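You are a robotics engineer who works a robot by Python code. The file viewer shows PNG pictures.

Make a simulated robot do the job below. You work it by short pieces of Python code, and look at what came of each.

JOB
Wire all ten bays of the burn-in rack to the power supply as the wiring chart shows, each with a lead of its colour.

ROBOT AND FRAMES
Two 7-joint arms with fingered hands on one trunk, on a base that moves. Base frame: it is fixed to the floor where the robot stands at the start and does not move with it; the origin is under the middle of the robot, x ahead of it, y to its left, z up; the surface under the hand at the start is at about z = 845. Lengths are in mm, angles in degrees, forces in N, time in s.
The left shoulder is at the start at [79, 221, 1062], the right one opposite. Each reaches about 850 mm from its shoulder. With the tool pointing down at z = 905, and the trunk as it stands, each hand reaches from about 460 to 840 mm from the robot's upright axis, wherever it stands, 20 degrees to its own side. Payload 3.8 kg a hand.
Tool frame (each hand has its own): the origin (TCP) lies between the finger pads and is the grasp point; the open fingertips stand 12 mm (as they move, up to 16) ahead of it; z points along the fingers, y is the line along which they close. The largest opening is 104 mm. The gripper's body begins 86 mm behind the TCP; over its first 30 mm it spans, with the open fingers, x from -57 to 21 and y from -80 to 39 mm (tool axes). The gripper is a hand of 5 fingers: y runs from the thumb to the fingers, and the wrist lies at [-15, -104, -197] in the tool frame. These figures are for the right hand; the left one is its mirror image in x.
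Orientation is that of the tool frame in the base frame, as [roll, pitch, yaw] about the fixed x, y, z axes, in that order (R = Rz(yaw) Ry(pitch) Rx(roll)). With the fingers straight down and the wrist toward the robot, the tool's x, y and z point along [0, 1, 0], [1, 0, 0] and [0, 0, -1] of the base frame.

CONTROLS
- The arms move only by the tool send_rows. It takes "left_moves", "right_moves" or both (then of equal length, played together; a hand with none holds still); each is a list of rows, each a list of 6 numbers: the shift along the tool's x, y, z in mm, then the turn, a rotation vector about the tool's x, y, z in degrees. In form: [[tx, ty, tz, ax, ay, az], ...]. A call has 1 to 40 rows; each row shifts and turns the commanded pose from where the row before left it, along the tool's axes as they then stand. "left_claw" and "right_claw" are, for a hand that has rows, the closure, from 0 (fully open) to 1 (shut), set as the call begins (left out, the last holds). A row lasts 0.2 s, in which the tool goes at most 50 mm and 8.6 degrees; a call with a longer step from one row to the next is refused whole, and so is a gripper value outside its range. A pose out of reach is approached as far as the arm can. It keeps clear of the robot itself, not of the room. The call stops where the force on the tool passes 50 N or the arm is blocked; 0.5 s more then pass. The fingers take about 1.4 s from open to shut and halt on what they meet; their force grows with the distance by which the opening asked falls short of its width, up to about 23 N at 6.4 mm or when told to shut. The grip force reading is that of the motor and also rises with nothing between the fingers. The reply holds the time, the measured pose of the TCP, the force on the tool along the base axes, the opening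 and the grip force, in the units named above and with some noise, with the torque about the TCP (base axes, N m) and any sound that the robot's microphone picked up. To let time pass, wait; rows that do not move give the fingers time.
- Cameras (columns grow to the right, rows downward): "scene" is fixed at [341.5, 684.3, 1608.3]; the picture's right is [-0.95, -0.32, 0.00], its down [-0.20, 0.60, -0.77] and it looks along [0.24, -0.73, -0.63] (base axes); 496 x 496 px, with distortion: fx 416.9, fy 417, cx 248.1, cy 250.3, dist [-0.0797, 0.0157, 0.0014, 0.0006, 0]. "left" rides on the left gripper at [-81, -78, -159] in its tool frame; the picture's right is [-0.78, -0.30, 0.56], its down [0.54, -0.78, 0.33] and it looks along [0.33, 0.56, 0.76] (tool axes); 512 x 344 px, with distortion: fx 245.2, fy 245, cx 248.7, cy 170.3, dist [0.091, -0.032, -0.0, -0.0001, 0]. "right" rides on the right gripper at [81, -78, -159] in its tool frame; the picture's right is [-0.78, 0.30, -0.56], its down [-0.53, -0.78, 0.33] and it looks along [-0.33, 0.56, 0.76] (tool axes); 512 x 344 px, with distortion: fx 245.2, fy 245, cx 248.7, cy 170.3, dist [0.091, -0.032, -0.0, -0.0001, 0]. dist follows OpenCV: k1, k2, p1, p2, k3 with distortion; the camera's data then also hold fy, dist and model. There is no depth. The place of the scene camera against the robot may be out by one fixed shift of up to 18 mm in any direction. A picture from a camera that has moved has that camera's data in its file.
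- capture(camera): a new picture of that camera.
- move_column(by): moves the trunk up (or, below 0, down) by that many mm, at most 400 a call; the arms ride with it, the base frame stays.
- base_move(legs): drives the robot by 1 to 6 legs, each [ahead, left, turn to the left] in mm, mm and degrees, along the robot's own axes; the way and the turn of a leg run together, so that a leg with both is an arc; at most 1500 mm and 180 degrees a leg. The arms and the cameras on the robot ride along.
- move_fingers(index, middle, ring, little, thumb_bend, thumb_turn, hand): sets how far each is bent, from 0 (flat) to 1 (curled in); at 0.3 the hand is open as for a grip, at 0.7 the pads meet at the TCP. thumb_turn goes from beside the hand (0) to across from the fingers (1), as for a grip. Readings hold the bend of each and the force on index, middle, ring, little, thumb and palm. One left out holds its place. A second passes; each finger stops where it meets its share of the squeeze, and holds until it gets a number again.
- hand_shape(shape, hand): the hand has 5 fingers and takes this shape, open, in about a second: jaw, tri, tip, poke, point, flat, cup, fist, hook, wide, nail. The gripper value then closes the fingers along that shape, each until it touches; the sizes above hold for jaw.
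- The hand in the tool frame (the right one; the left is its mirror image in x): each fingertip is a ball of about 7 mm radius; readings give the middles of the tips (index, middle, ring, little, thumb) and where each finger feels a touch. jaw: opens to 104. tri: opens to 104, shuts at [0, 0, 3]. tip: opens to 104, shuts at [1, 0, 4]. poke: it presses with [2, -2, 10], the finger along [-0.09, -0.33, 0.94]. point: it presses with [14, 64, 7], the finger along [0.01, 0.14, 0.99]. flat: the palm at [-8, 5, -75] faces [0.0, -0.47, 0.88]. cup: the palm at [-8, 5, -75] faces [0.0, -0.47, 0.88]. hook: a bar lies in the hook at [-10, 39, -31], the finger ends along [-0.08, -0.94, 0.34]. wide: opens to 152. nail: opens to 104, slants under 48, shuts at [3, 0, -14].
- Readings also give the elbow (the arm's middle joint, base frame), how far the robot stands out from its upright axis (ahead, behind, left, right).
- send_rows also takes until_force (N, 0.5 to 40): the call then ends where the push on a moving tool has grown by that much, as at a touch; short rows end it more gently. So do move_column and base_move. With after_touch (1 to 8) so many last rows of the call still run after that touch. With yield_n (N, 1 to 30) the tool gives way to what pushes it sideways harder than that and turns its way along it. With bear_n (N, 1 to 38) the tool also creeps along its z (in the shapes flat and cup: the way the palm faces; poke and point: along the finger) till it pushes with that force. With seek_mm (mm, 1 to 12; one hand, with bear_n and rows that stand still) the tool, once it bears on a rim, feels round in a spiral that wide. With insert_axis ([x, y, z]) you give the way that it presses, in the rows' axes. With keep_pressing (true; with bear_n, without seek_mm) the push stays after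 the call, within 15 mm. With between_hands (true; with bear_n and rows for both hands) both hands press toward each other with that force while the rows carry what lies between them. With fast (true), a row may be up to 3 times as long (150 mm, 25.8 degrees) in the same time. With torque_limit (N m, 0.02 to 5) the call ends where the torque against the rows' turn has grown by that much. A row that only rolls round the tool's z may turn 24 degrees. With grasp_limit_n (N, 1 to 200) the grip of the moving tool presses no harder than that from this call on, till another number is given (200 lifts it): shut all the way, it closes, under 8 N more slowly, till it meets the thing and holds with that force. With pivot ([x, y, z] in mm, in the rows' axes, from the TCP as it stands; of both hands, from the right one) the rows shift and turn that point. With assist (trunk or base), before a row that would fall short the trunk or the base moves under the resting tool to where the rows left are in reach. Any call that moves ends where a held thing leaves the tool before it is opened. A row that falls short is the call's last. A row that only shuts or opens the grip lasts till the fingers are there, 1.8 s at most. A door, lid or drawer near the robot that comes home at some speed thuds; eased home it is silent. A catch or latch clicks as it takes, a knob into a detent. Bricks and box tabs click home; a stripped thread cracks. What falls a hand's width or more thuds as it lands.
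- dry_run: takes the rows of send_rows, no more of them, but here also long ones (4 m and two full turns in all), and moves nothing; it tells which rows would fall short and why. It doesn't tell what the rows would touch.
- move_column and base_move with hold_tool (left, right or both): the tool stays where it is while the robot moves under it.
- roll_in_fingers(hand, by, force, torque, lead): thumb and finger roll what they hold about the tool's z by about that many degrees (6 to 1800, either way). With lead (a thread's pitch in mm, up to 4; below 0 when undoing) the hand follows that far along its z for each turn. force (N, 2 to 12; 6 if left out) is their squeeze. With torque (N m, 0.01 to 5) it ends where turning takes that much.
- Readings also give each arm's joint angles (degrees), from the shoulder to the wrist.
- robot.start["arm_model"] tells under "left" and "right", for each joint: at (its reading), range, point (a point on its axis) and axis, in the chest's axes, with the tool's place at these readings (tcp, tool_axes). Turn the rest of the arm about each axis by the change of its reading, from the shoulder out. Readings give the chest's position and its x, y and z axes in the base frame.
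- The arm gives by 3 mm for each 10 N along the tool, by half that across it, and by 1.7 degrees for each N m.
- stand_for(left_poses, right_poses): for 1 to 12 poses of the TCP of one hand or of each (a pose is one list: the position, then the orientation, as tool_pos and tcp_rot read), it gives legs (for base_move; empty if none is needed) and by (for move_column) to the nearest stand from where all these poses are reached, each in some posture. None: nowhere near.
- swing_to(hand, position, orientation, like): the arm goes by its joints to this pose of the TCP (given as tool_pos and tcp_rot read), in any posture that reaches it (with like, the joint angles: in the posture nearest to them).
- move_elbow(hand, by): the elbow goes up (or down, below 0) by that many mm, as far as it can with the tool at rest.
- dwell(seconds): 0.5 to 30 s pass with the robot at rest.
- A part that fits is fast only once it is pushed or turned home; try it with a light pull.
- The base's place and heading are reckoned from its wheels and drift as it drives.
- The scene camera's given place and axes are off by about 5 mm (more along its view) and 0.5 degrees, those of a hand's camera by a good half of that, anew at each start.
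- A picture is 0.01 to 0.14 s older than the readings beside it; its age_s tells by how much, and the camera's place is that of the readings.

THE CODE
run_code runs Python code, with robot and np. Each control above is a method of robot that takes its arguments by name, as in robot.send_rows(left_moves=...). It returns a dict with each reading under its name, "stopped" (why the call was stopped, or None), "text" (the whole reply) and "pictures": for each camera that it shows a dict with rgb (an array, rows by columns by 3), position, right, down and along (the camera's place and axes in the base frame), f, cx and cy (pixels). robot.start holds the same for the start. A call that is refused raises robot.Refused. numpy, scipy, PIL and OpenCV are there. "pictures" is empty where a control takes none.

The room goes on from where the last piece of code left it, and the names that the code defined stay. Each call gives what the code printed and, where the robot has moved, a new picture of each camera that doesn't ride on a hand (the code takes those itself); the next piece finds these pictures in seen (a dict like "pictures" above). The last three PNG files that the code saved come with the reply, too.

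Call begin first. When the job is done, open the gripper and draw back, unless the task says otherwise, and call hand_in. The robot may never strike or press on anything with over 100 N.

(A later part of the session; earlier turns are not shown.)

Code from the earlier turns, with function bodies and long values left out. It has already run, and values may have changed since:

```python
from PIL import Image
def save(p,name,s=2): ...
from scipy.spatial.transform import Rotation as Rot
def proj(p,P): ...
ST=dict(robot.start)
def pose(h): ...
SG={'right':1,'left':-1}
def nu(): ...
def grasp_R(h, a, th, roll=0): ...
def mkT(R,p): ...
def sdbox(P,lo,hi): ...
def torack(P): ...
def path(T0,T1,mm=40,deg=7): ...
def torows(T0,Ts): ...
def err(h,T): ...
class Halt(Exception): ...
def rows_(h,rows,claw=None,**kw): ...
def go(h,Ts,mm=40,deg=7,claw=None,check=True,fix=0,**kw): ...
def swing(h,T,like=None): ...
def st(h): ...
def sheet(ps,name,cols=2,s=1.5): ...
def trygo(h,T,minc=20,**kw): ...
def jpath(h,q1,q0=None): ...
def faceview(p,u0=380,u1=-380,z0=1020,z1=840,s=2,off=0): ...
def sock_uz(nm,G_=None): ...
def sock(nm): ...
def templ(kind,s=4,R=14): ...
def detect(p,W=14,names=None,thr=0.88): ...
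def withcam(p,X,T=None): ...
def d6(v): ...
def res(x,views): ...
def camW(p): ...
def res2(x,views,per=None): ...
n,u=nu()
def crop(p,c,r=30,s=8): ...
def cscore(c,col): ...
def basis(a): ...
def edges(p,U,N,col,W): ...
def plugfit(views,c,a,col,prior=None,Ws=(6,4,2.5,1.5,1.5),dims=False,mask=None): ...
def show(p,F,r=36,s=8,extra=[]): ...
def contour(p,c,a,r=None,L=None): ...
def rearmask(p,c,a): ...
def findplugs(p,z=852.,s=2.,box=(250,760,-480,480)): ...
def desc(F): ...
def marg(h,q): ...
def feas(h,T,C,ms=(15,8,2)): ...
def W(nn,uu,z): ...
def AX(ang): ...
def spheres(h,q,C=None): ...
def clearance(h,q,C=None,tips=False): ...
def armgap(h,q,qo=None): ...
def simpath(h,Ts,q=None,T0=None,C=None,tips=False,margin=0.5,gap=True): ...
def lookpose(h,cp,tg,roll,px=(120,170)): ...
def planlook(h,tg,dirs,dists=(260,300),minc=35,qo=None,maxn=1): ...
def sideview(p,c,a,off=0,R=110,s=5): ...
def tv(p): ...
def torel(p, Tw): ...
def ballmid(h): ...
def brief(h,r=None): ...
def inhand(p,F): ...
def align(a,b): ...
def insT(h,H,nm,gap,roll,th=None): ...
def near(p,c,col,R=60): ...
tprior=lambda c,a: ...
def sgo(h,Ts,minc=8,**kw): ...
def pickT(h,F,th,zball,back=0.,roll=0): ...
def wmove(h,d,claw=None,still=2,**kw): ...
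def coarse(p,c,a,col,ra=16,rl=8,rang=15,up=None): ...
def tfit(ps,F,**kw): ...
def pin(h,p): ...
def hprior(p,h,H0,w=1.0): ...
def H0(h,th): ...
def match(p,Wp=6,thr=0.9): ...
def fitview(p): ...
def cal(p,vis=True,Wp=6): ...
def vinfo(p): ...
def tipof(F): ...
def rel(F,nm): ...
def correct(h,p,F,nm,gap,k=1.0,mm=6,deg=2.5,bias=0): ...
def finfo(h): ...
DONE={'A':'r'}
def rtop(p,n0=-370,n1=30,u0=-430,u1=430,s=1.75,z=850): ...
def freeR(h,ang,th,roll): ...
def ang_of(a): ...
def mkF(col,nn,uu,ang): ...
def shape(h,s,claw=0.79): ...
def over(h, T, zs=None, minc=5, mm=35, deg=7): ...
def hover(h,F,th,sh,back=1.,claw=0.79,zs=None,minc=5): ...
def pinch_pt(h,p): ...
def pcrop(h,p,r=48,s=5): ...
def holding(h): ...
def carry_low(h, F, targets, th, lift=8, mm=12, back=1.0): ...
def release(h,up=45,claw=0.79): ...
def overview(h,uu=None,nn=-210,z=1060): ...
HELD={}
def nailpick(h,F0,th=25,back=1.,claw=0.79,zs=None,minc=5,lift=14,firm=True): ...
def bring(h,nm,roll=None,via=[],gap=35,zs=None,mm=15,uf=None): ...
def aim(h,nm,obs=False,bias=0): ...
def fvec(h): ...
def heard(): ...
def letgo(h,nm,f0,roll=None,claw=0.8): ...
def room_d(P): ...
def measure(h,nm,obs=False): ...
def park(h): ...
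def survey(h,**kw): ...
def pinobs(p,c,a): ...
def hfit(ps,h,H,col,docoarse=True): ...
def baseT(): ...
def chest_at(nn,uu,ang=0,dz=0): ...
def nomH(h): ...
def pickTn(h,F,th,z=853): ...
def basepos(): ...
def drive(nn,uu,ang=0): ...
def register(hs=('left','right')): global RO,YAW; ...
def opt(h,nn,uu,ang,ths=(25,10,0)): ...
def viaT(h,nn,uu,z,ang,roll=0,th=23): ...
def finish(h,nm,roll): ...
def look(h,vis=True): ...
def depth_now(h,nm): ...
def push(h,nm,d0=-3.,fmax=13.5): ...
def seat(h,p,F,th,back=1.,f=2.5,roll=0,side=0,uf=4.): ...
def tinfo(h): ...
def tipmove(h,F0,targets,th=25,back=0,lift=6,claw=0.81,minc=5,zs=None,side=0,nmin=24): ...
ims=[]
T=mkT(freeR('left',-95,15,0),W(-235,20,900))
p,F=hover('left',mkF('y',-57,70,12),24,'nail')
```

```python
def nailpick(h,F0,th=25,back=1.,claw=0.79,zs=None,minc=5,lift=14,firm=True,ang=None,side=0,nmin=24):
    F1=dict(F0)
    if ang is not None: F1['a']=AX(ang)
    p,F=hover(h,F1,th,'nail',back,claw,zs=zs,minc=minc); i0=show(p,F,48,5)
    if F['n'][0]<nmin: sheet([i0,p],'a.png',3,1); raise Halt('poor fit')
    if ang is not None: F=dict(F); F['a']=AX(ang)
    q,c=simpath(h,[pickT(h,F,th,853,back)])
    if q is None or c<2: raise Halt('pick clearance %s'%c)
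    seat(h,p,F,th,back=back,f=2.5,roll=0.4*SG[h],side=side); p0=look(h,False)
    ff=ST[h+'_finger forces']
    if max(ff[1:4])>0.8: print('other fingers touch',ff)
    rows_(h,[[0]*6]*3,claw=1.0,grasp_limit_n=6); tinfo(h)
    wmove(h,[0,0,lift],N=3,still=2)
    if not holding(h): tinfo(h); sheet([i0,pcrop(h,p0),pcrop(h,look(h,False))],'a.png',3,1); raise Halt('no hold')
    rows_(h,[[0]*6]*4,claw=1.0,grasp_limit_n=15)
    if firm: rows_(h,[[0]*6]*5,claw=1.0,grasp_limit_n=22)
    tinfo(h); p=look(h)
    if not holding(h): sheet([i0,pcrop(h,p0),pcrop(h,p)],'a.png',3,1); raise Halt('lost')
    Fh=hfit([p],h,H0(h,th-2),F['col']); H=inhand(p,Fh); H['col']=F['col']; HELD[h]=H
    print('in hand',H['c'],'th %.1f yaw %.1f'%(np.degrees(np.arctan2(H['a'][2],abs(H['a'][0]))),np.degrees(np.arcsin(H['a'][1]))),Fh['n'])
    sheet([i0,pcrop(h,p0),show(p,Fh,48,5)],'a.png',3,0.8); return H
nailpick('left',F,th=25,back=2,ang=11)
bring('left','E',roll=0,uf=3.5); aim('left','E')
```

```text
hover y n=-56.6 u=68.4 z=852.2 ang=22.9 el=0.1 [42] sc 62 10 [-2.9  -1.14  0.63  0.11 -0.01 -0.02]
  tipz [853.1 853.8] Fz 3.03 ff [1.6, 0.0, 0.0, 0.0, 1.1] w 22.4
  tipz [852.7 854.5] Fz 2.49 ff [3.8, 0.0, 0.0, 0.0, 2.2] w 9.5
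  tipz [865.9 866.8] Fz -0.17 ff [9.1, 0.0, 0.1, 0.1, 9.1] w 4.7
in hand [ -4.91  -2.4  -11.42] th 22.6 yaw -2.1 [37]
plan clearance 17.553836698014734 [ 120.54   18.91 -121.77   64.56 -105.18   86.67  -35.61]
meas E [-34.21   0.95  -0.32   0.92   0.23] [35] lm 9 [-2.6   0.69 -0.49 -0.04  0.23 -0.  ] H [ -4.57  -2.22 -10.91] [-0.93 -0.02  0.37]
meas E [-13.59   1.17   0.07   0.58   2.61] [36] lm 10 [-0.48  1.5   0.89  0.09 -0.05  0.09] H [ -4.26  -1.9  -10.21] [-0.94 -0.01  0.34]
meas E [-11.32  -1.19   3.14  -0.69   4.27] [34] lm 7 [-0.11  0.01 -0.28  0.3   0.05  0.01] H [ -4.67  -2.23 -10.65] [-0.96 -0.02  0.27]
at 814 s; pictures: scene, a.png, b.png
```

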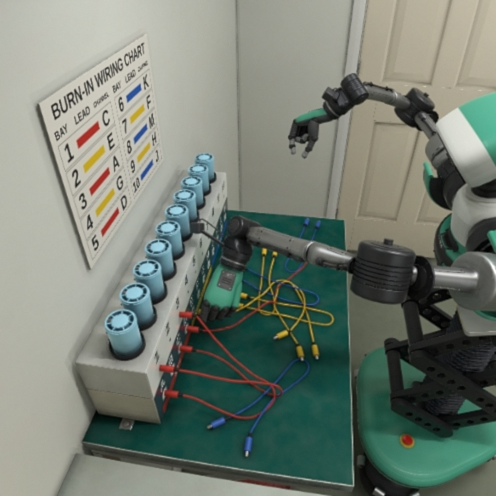

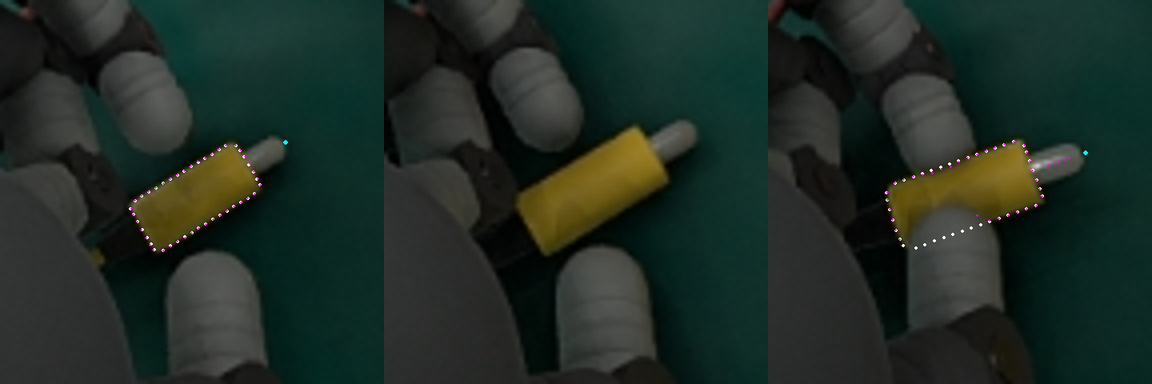

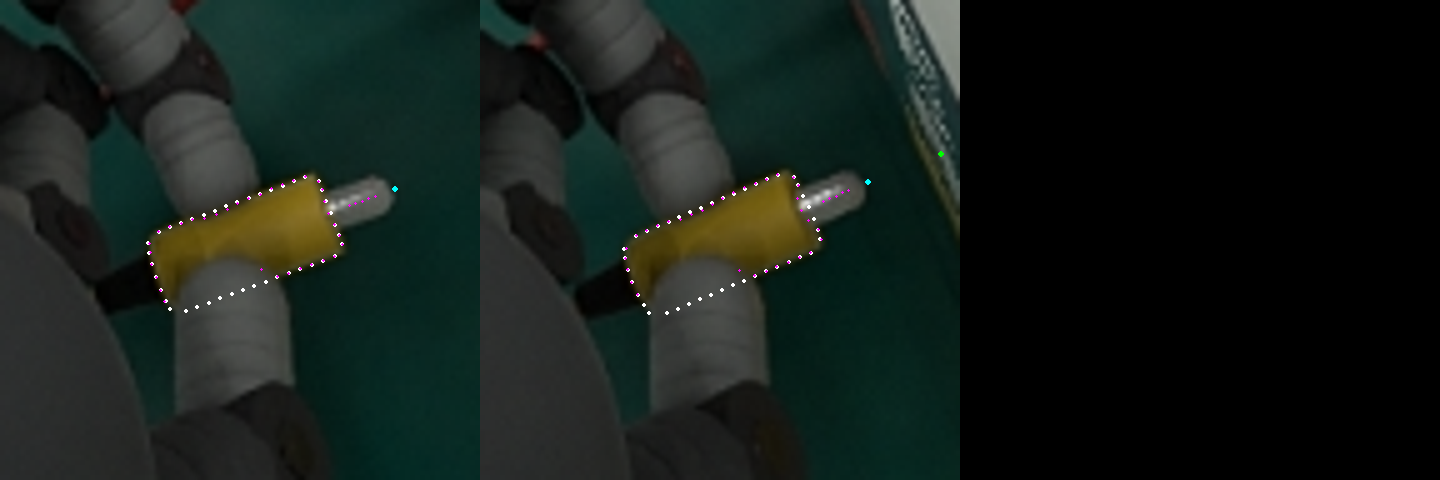

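```python
wmove('left',-n*11,N=2)
T,info,c=planlook('right',sock('E')-n*30,[(-120,8),(-125,12),(-110,10),(-130,15)],dists=(260,300,340),minc=40); print(info,c)
go('right',T)
ps,F,r=measure('left','E',True); print(vinfo(ps[1]),ST['left_touch'] if 'left_touch' in ST else '')
sheet([show(ps[0],F,45,8,[sock('E')]),show(ps[1],F,30,12,[sock('E')])],'a.png',2,1); save(ps[1],'b.png',2)
```

```text
(-130, 15, 340, (120, 170), 160) 44.990963304672505
meas E [-14.51  -0.15  -1.28  -3.09   5.97] [34, 10] lm 7 [-1.57  0.88 -0.22  0.    0.3   0.04] H [-4.41 -2.2  -9.77] [-0.97 -0.06  0.23]
right lm=L1,5,L5,6,L6,F,LF,G,LG,LH,K dx=[-0.97  0.89  0.67  0.07  0.08  0.02] res=0.22 [[-2.7, 3.6, -9.5], None, None, None, [-2.7, -7.1, -10.6]]
at 822 s; pictures: scene, a.png, b.png
```

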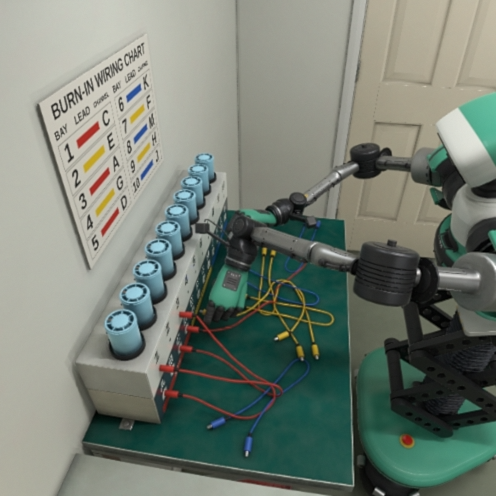

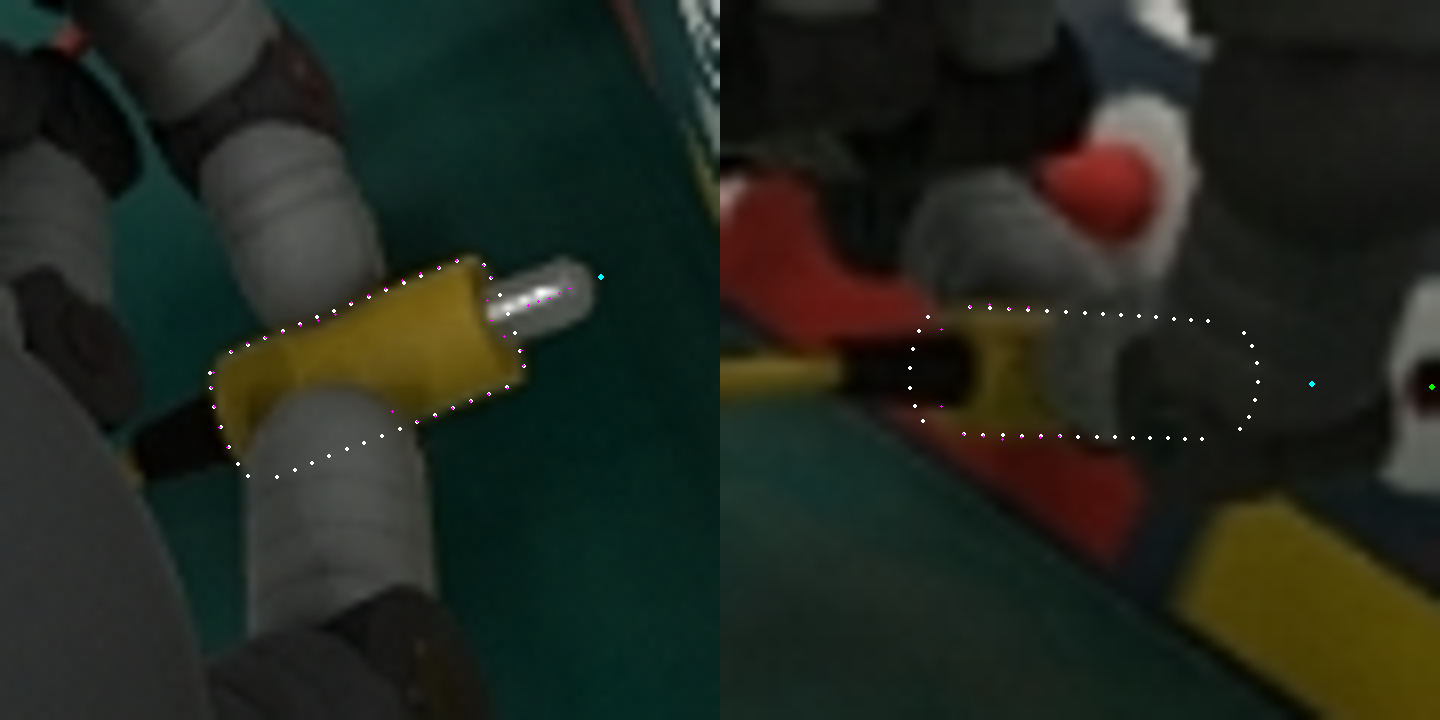

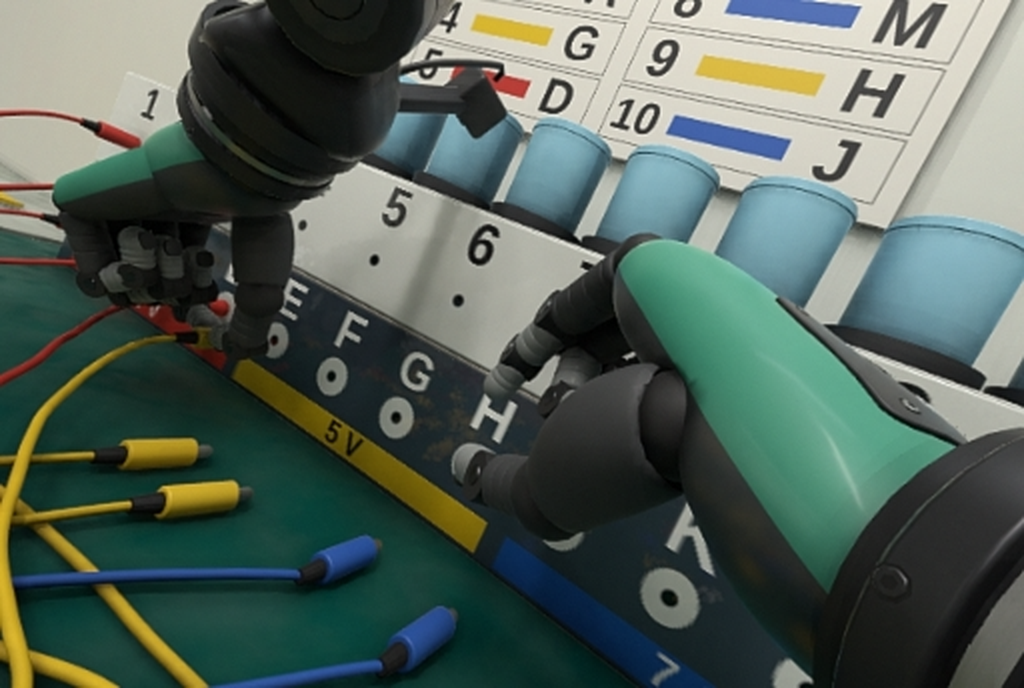

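```python
OFF={}
def thof(a): return np.degrees(np.arctan2(a[2],abs(a[0])))
def correct(h,p,F,nm,gap,k=1.0,mm=6,deg=2.5,bias=0,thmin=22.):
    n,u=nu(); Tv=tv(p); a=Tv[:3,:3].T@F['a']
    if thof(a)<thmin:
        m=np.hypot(a[0],a[2]); a=np.array([SG[h]*m*np.cos(np.radians(thmin)),a[1],m*np.sin(np.radians(thmin))])
    Rc=Rot.from_rotvec(Rot.from_matrix(align(Tv[:3,:3]@a,n)).as_rotvec()*k).as_matrix()
    tip=tipof(F); Tn=mkT(Rc@Tv[:3,:3],sock(nm)+bias-n*gap+Rc@(Tv[:3,3]-tip))
    o=Rc@(F['c']-F['a']*2-tip); OFF[h]=o-n*(o@n)
    rows=torows(Tv,path(Tv,Tn,mm,deg))+[[0]*6]
    d=robot.dry_run(**{h+'_moves':rows})
    if 'every row is in reach' not in d['text']: raise Halt(d['text'])
    r=rows_(h,rows)
    if r['stopped']: raise Halt(r['stopped'])
    return np.degrees(np.linalg.norm(Rot.from_matrix(Rc).as_rotvec()))
def aim(h,nm,obs=False,bias=0):
    ps,F,r=measure(h,nm,obs); correct(h,ps[0],F,nm,14,bias=bias); ims=[show(ps[0],F,48,5,[sock(nm)])]
    ps,F,r=measure(h,nm,obs)
    if abs(r[3])>2.5 or max(abs(r[1]),abs(r[2]))>2:
        correct(h,ps[0],F,nm,13,bias=bias); ps,F,r=measure(h,nm,obs)
    ims+=[show(p,F,48,5,[sock(nm)]) for p in ps]; sheet(ims,'b.png',3,0.8)
    correct(h,ps[0],F,nm,3,k=0.,mm=4,bias=bias); print('pinch off axis',OFF[h])
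def push(h,nm,d0=-3.,fmax=13.5):
    n,u=nu(); rows_(h,[[0]*6]*3); f0=fvec(h); d=d0; snap=False; log=[]; lat=np.zeros(3); checked=False; k=0
    while d<26:
        s=1.5
        if d>=2.9 and k<3: lat=lat-OFF[h]/3; k+=1
        wmove(h,n*s+lat,still=3); d+=s; f=fvec(h)-f0; hd=heard(); snap|=any('snap' in x or 'click' in x for x in hd)
        log.append('%.1f:%.1f%s'%(d,-f[0],''.join(hd))+('(%.1f,%.1f)'%(f[1],f[2]) if np.hypot(f[1],f[2])>1.6 else ''))
        if ST['stopped'] or not holding(h): print(' '.join(log)); raise Halt('stop/lost '+str(ST['stopped']))
        lat=0.25*(u*np.sign(f[1])*max(abs(f[1])-0.6,0)+np.array([0,0,np.sign(f[2])*max(abs(f[2])-0.6,0)]))
        if not checked and -f[0]>4.2 and not snap:
            checked=True; r,F,p=depth_now(h,nm); log.append('[seen %s n%d]'%(r,F['n'][0]))
            snap|=any('snap' in x for x in heard())
            if r[0]<1.2 or (r[0]<2.2 and d<4.6):
                show(p,F,48,7,[sock(nm)]).save('b.png'); print(' '.join(log)); wmove(h,-n*8,N=3); raise Halt('missed the hole')
        if (snap and -f[0]>fmax-1.5) or -f[0]>fmax+3: break
    print(' '.join(log)); return snap,f0
aim('left','E',True); finish('left','E',0)
```

```text
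meas E [-14.46  -0.36  -0.74  -3.48   6.62] [34, 10] lm 7 [-1.6   0.92 -0.15  0.04  0.29  0.04] H [-4.53 -2.3  -9.99] [-0.97 -0.07  0.22]
meas E [-13.61  -0.35   0.13  -1.03  10.7 ] [33, 12] lm 9 [-1.73  0.89  1.19  0.01  0.44  0.05] H [-4.37 -2.2  -9.77] [-0.98 -0.08  0.19]
pinch off axis [-0.07  0.44 -4.64]
clearance at the end 15.5
-1.5:-0.2 0.0:0.0 1.5:0.2 3.0:1.2 4.5:2.3 6.0:4.4(-1.6,-1.1) [seen [ 4.24 -0.99  0.99  0.53 12.51] n33] 7.5:5.8 9.0:5.9(-1.4,-1.3) 10.5:5.8 12.0:8.2 13.5:10.7 15.0:8.0snap 16.5:9.8 18.0:12.2
snap True
relax/pull -8.0 -3.6 -0.9 -2.2 0.7 5.0
seated E [9.88 0.7  0.83 3.6  2.68] [35] 11
at 855 s; pictures: scene, b.png, c.png
```

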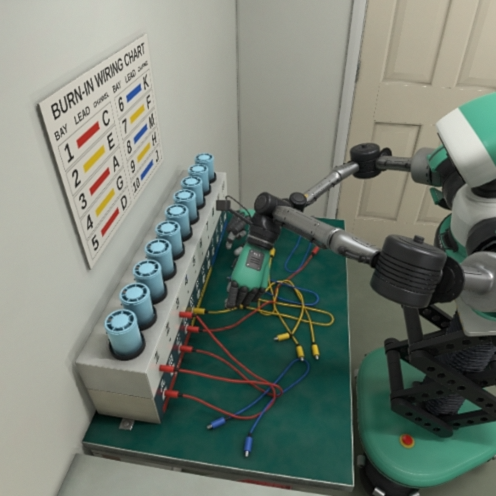

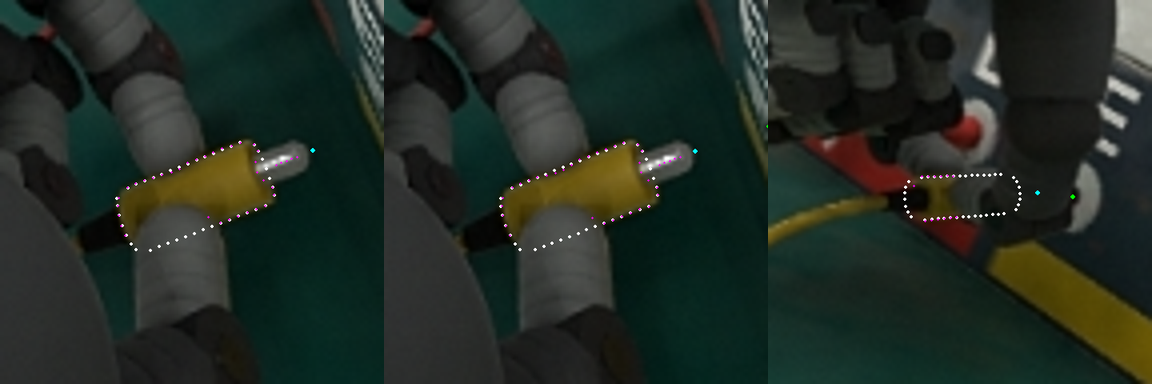

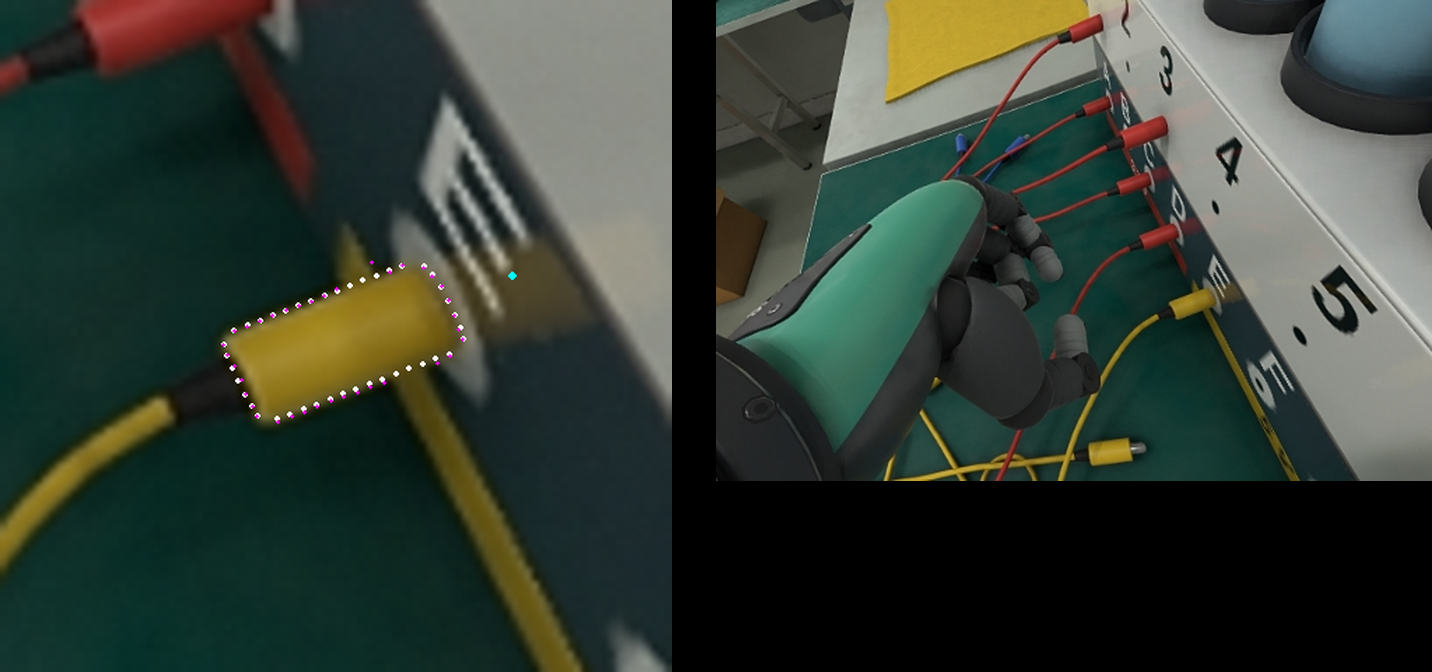

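```python
def letgo(h,nm,f0,roll=None,claw=0.8):
    n,u=nu(); roll=25*SG[h] if roll is None else roll; log=[]
    for i in range(14):
        f=fvec(h)-f0
        if f[0]>0.6: break
        wmove(h,-n*(2.0 if f[0]<-5 else 0.7),still=3); log.append('%.1f%s'%((fvec(h)-f0)[0],''.join(heard())))
    print('relax/pull',' '.join(log))
    wmove(h,n*0.5,claw=claw,still=3)
    T=pose(h); up=-grasp_R(h,n,0,roll)[:,2]
    T1=T.copy(); T1[:3,3]+=up*24-n*6; T2=T1.copy(); T2[:3,3]+=-n*65+[0,0,35]
    r=go(h,[T1,T2],mm=10,until_force=4.)
    if r['stopped']: raise Halt('touch on retreat')
    col=HELD[h]['col']; p=look(h); F=plugfit([p],sock(nm)-n*13,n,col,Ws=(3,2,1.5),prior=lambda c,a:np.r_[(c-sock(nm))@u*2,(c[2]-sock(nm)[2])*2,(a-n)*10])
    print('seated',nm,rel(F,nm),F['n'],len(p['det'])); DONE[nm]=col; sheet([show(p,F,43,4),p],'c.png',2,1.0)
def survey(h,box={},**kw):
    p=overview(h,**kw); im=rtop(p,s=1.5,**box); im.save('b.png')
    print('; '.join(desc(F).replace(' z=852.0','').replace(' el=0.0','') for F in findplugs(p)))
    return p
park('right'); pl=survey('left',uu=150)
```

```text
y n=-95.7 u=-18.5 ang=-10.1; y n=-95.6 u=17.9 ang=-8.4; y n=-140.4 u=-18.2 ang=64.2; y n=-163.5 u=29.1 ang=-9.0; y n=-211.0 u=97.2 ang=25.2; y n=-238.2 u=-43.8 ang=118.7; y n=-252.4 u=133.8 ang=106.3; y n=-285.2 u=125.1 ang=101.2; b n=-72.2 u=-120.9 ang=-4.8; b n=-68.1 u=-74.6 ang=-2.8
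at 862 s; pictures: scene, b.png
```

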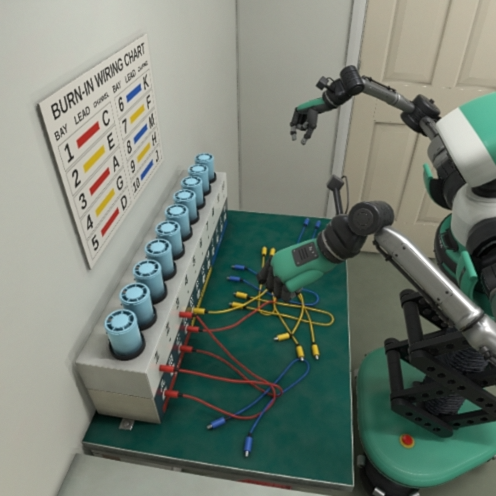

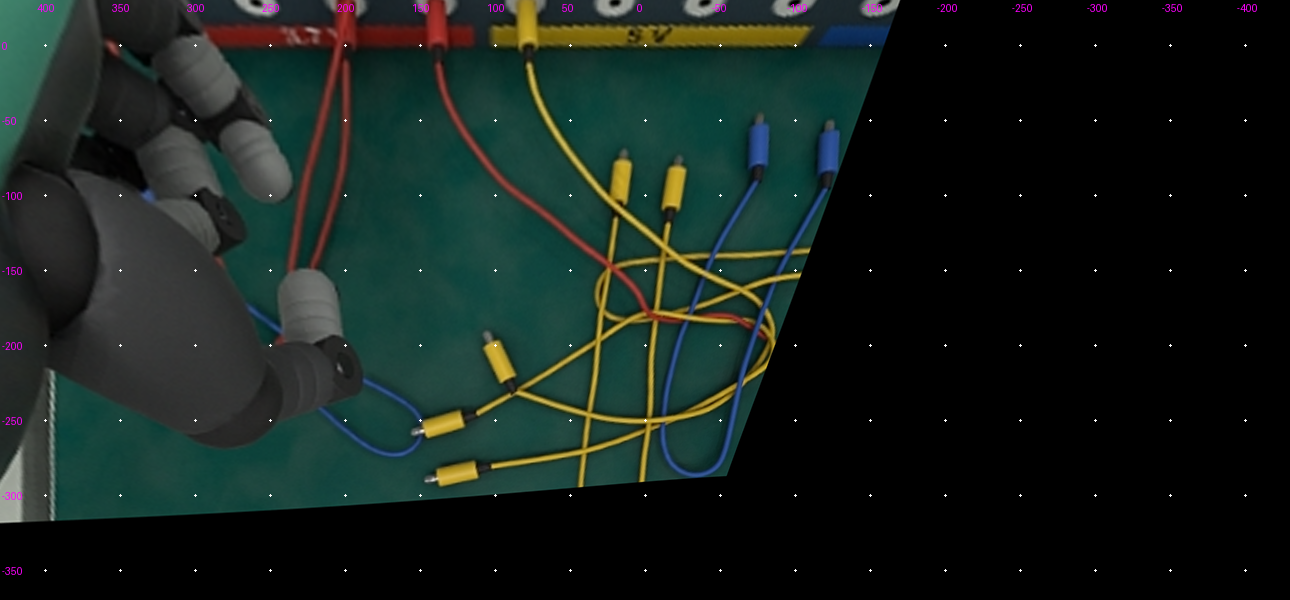

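```python
tipmove('left',mkF('y',-211,97,25),[(-168,122,30)],th=28,back=-2)
p,F=hover('left',mkF('y',-168,122,30),25,'nail'); sheet([p,show(p,F,43,4)],'b.png',2,1.0)
```

```text
hover y n=-212.1 u=95.8 z=852.2 ang=25.0 el=0.0 [38] sc 62 0 None
  tipz [855.6 856.4] Fz 1.13 ff [1.8, 0.0, 0.1, 0.0, 1.7] w 20.1
  tipz [854.4 856. ] Fz 3.28 ff [3.6, 0.1, 0.1, 0.1, 6.0] w 13.8
held at end True [1.5, 0.0, 0.1, 0.0, 1.7, 0.0]
hover y n=-164.7 u=119.3 z=852.2 ang=30.0 el=0.1 [40] sc 62 0 None
at 891 s; pictures: scene, a.png, b.png
```

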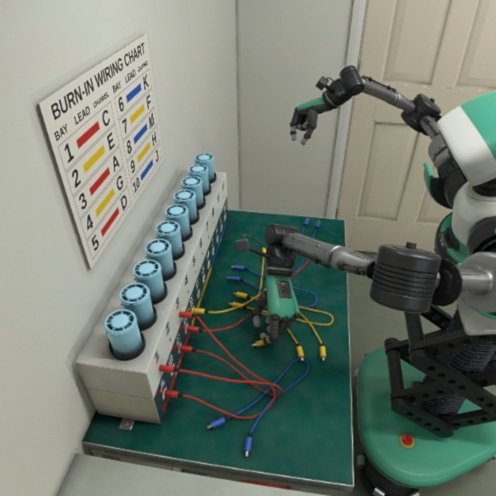

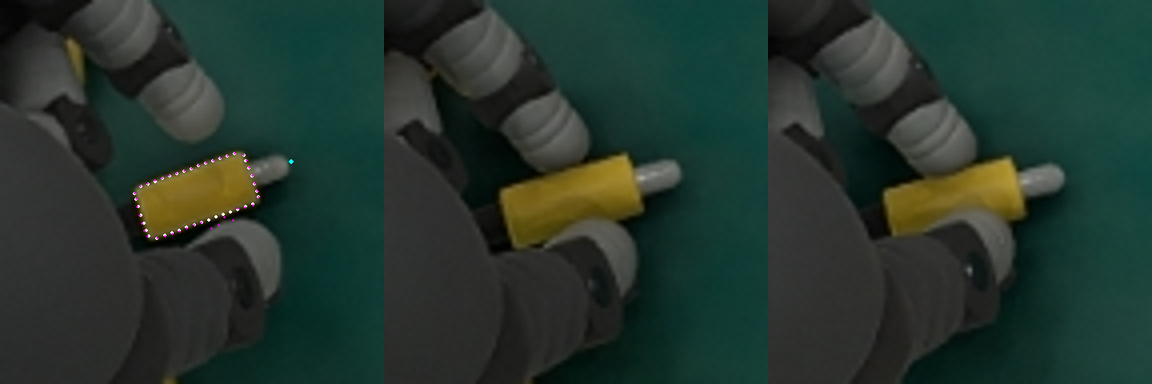

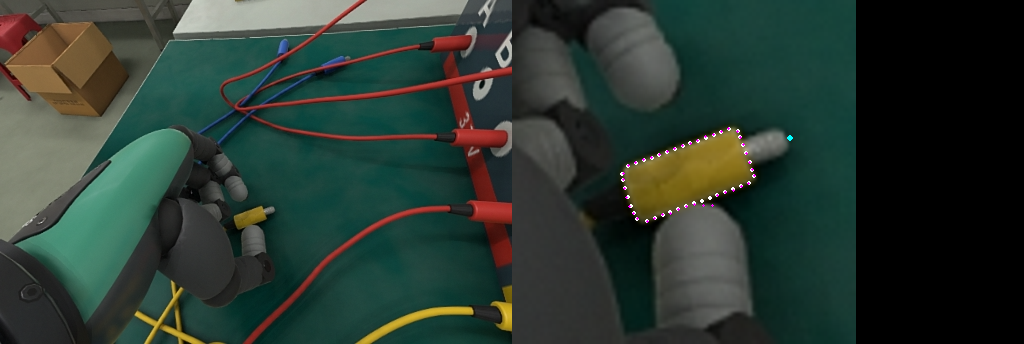

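```python
nailpick('left',F,back=0)
bring('left','2',roll=-5,via=[viaT('left',-170,200,960,30),viaT('left',-140,290,1000,20),viaT('left',-110,230,1000,0)],zs=900,uf=3.0)
aim('left','2')
```

```text
hover y n=-165.8 u=119.6 z=852.2 ang=30.0 el=0.0 [41] sc 63 0 None
  tipz [852.3 854.2] Fz 3.53 ff [1.8, 0.0, 0.1, 0.1, 1.3] w 23.4
  tipz [853.7 853.9] Fz 3.4 ff [2.7, 0.0, 0.0, 0.0, 2.4] w 9.2
  tipz [865.6 867.5] Fz 0.09 ff [8.9, 0.1, 0.1, 0.0, 8.7] w 4.6
in hand [ -3.26  -2.51 -11.58] th 23.3 yaw -6.7 [36]
plan clearance 16.820064711402445 [ 128.77   33.15 -124.75   61.25 -100.5    82.79  -49.92]
meas 2 [-34.32   2.35  -1.11   4.03   0.29] [36] lm 8 [-1.47  0.71  0.73  0.11 -0.12  0.07] H [ -2.71  -2.54 -11.18] [-0.92 -0.04  0.39]
meas 2 [-14.43  -0.8   -0.19  -1.58  -0.82] [35] lm 4 [-1.95  0.55 -0.09 -0.12 -0.08  0.06] H [ -2.62  -2.81 -11.32] [-0.91 -0.07  0.4 ]
pinch off axis [-0.11  0.68  0.36]
at 927 s; pictures: scene, a.png, b.png
```

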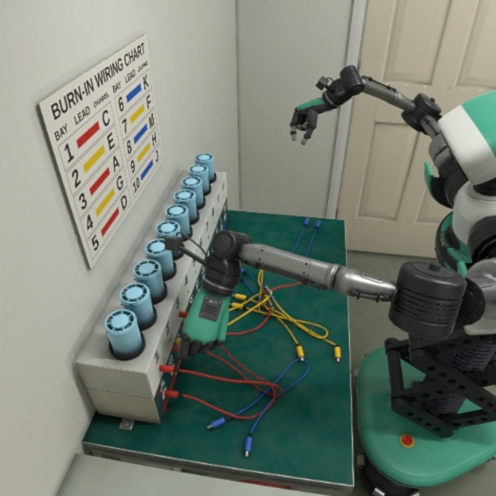

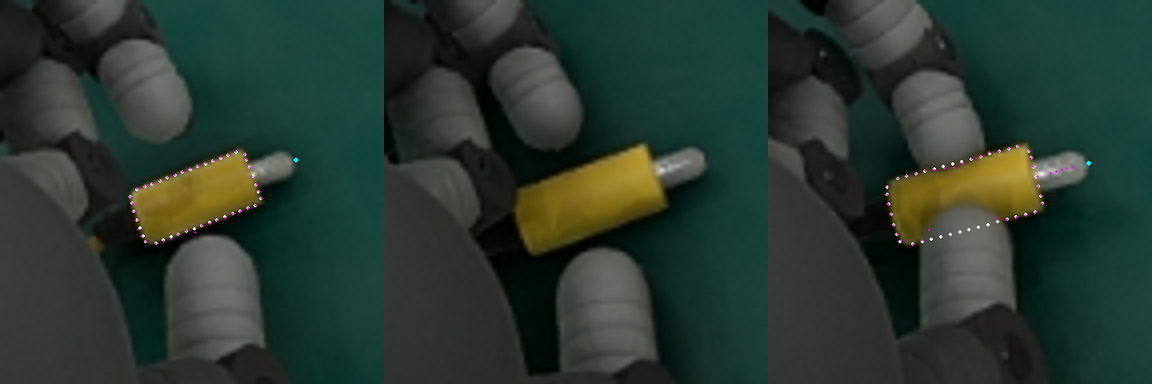

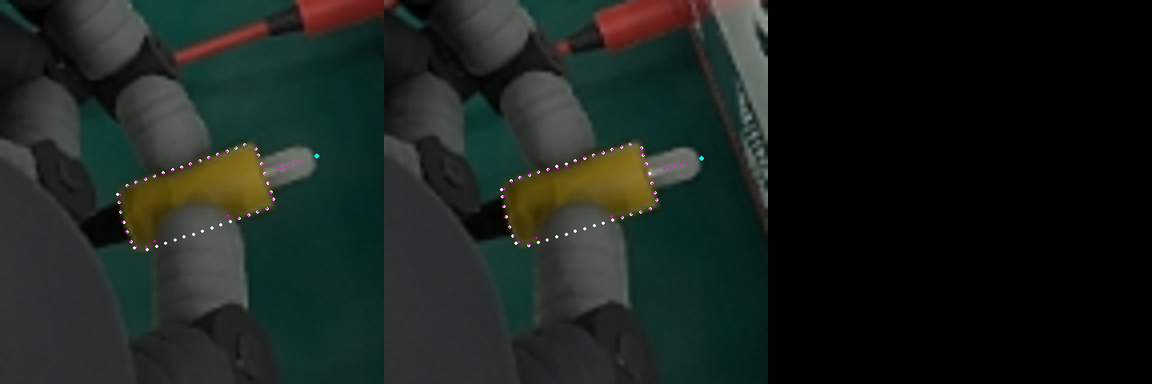

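```python
finish('left','2',-5); pl=survey('left',uu=120,nn=-230,z=1090)
save(pl,'a.png',3)
```

```text
clearance at the end 18.4
-1.5:-0.4 0.0:-0.1 1.5:1.4 3.0:1.4 4.5:1.9(-2.8,1.1) 6.0:4.9(-2.3,-0.2) [seen [3.42 1.2  1.15 0.68 1.42] n35] 7.5:5.8(-2.1,-0.5) 9.0:6.7 10.5:9.7 12.0:8.3 13.5:7.9snap 15.0:7.8 16.5:12.1
snap True
relax/pull -7.8 -4.4 -2.3 -0.3 0.2 0.9
seated 2 [10.3   0.16  0.34  1.96  1.21] [37] 6
y n=-94.3 u=-12.0 ang=-8.5; y n=-94.7 u=20.1 ang=-11.2; y n=-134.3 u=-113.7 ang=-92.5; y n=-143.6 u=27.3 ang=81.1; y n=-181.3 u=27.8 ang=103.1; y n=-200.9 u=40.5 ang=-117.4; y n=-223.7 u=48.1 ang=-55.6; y n=-259.6 u=66.9 ang=-28.8; y n=-252.5 u=134.1 ang=107.6; b n=-68.1 u=-77.8 ang=-3.7; b n=-72.3 u=-106.3 ang=-4.7
at 956 s; pictures: scene, c.png, b.png, a.png
```

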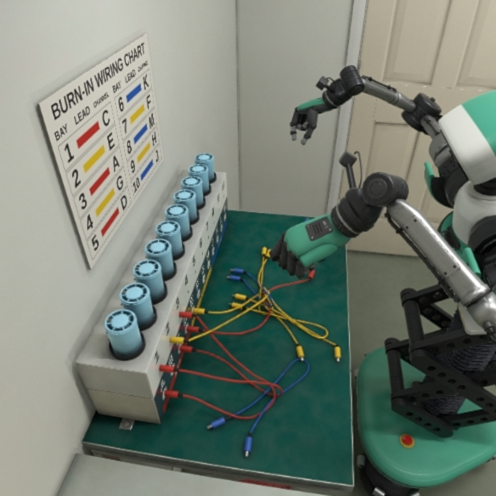

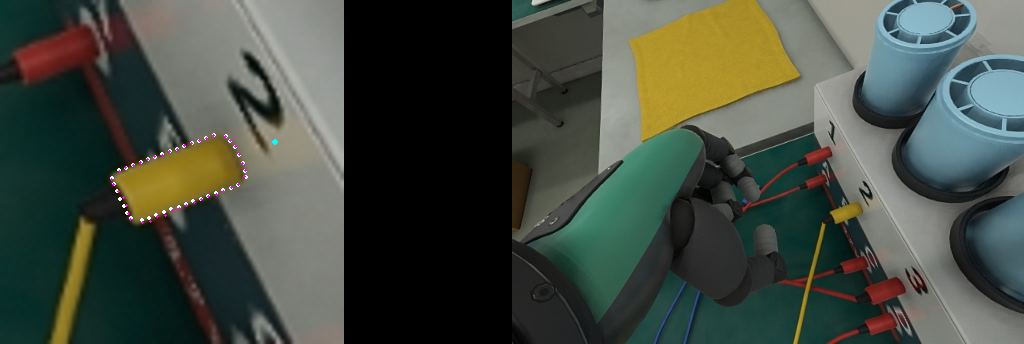

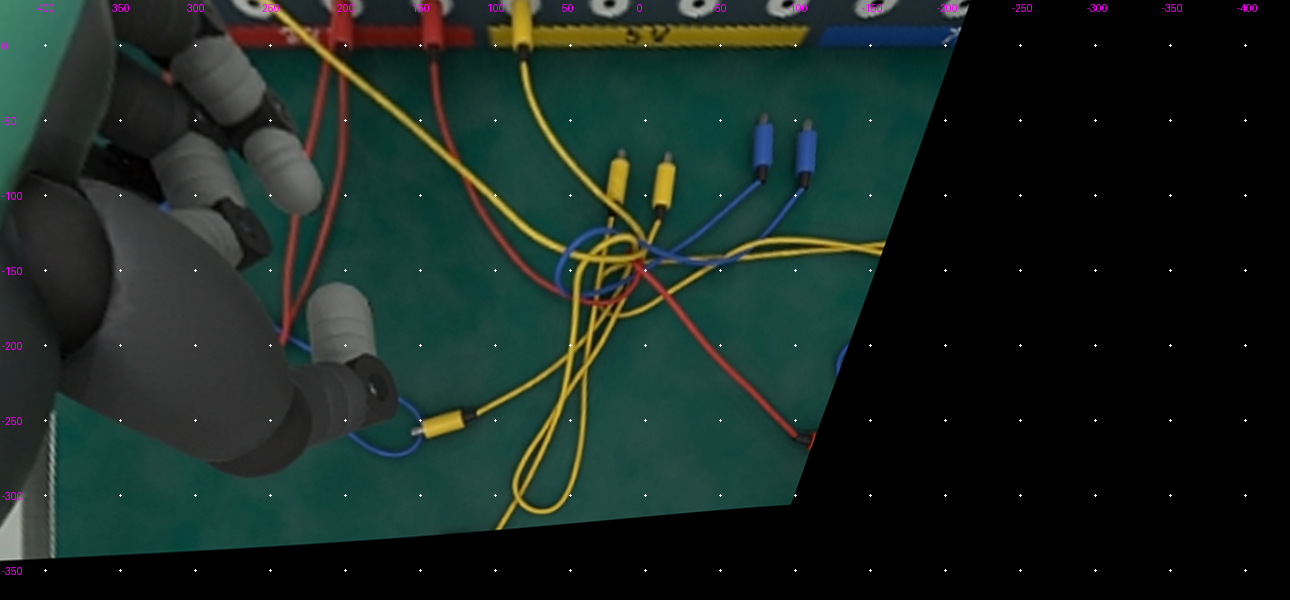

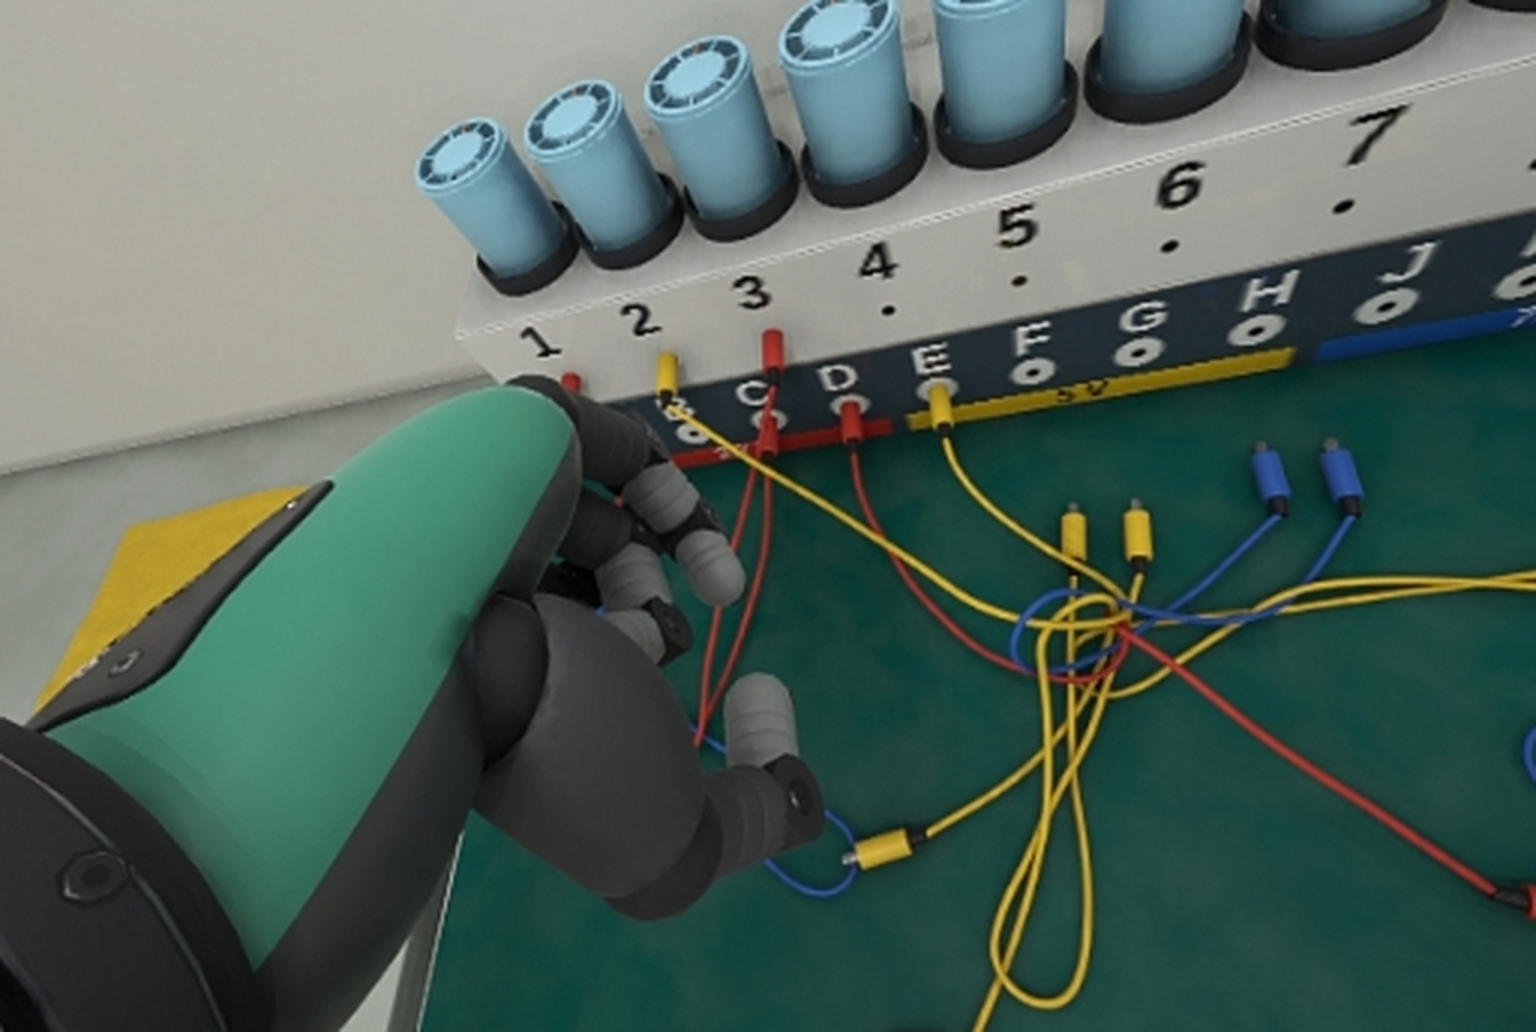

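```python
ims=[]
def lookat(h,tg,dirs,dists=(170,200),minc=30):
    T,info,c=planlook(h,tg,dirs,dists=dists,minc=minc); print(info,c)
    if T is None: return None
    if pose(h)[2,3]<1000 and T[2,3]<1000:
        P=pose(h); P[2,3]+=70; sgo(h,P)
    go(h,T); return look(h)
tg=W(-150,20,865)
T=mkT(freeR('left',-80,10,0),W(-110,130,960)); sgo('left',T); p1=look('left')
T=mkT(freeR('left',-60,35,0),W(-190,120,930)); sgo('left',T); p2=look('left')
sheet([crop(p,proj(p,tg)[0],64,6) for p in (p1,p2)],'a.png',2,1)
```

```text
at 960 s; pictures: scene, a.png
```

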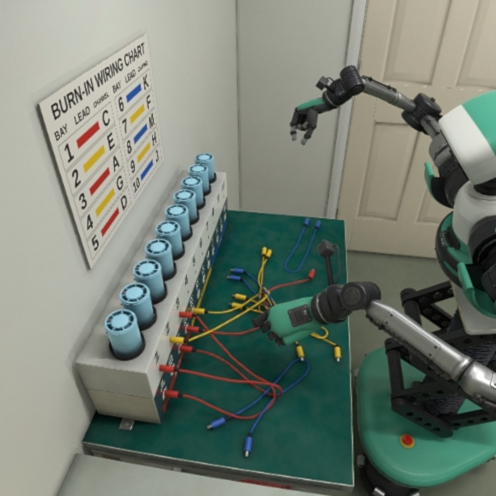

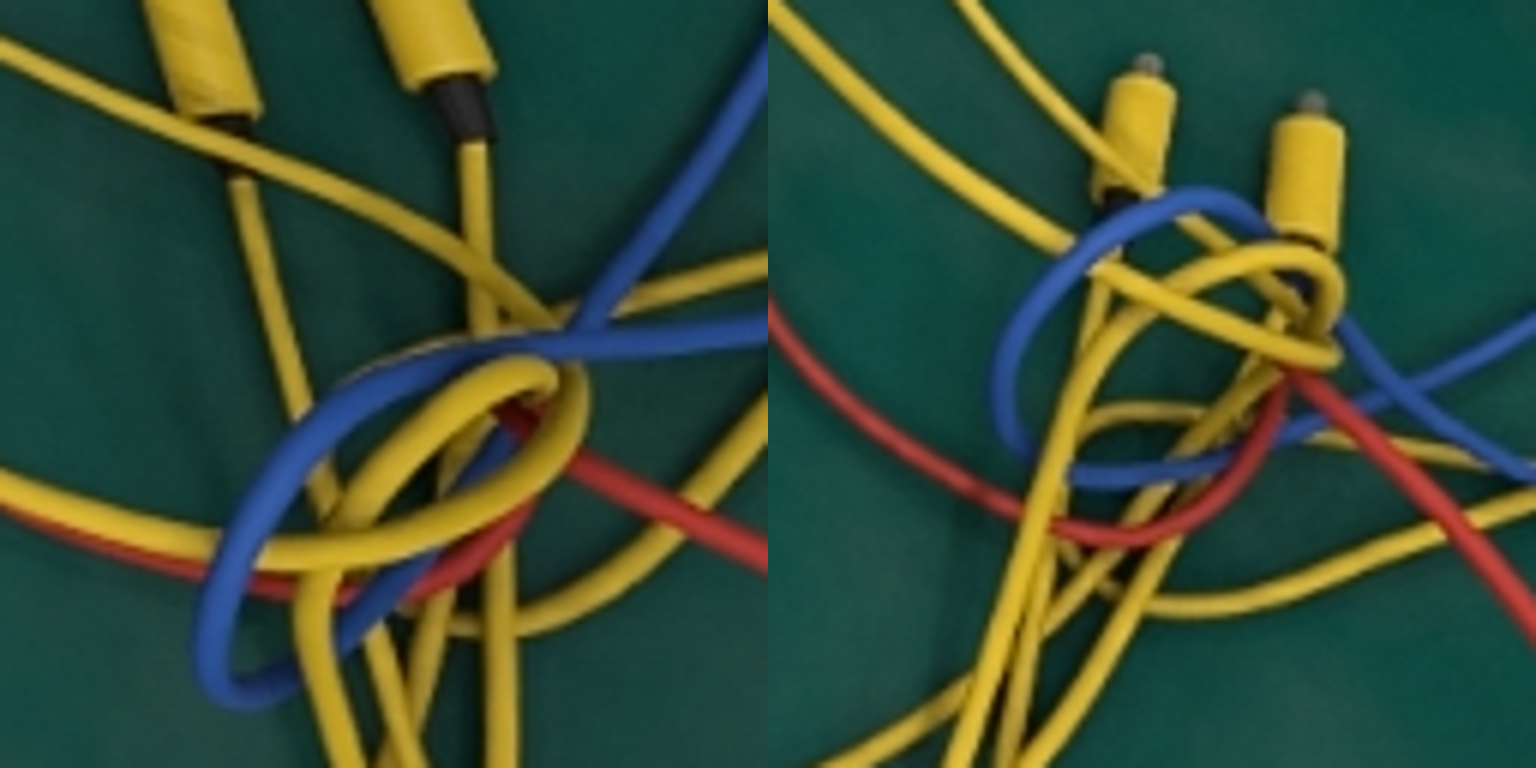

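```python
tipmove('left',mkF('b',-72,-106,-5),[(-70,-150,-30),(-66,-192,-35)],th=26,claw=0.835,zs=960)
Image.open('a.png').save('c.png')
tipmove('left',mkF('b',-68,-78,-4),[(-58,-130,-20)],th=26)
```

```text
hover b n=-73.6 u=-106.0 z=852.2 ang=-3.3 el=-0.0 [41] sc 56 14 [-1.15  2.35  0.33  0.21  0.22  0.17]
  tipz [853.6 856.4] Fz 3.35 ff [5.1, 0.1, 0.0, 0.0, 0.1] w 17.3
  tipz [853.5 854.2] Fz 4.12 ff [8.0, 0.0, 0.0, 0.0, 6.6] w 6.9
held at end True [3.5, 0.0, 0.1, 0.1, 3.7, 0.0]
hover b n=-69.3 u=-81.6 z=852.1 ang=-2.7 el=0.0 [37] sc 58 15 [-0.61 -0.88  0.08  0.19  0.05  0.01]
  tipz [853.7 854.8] Fz 1.53 ff [0.7, 0.1, 0.0, 0.1, 0.8] w 19.3
  tipz [854.  854.2] Fz 2.1 ff [6.1, 0.0, 0.0, 0.0, 7.4] w 3.6
held at end True [4.4, 0.0, 0.1, 0.1, 4.4, 0.1]
at 1001 s; pictures: scene, c.png, a.png
```

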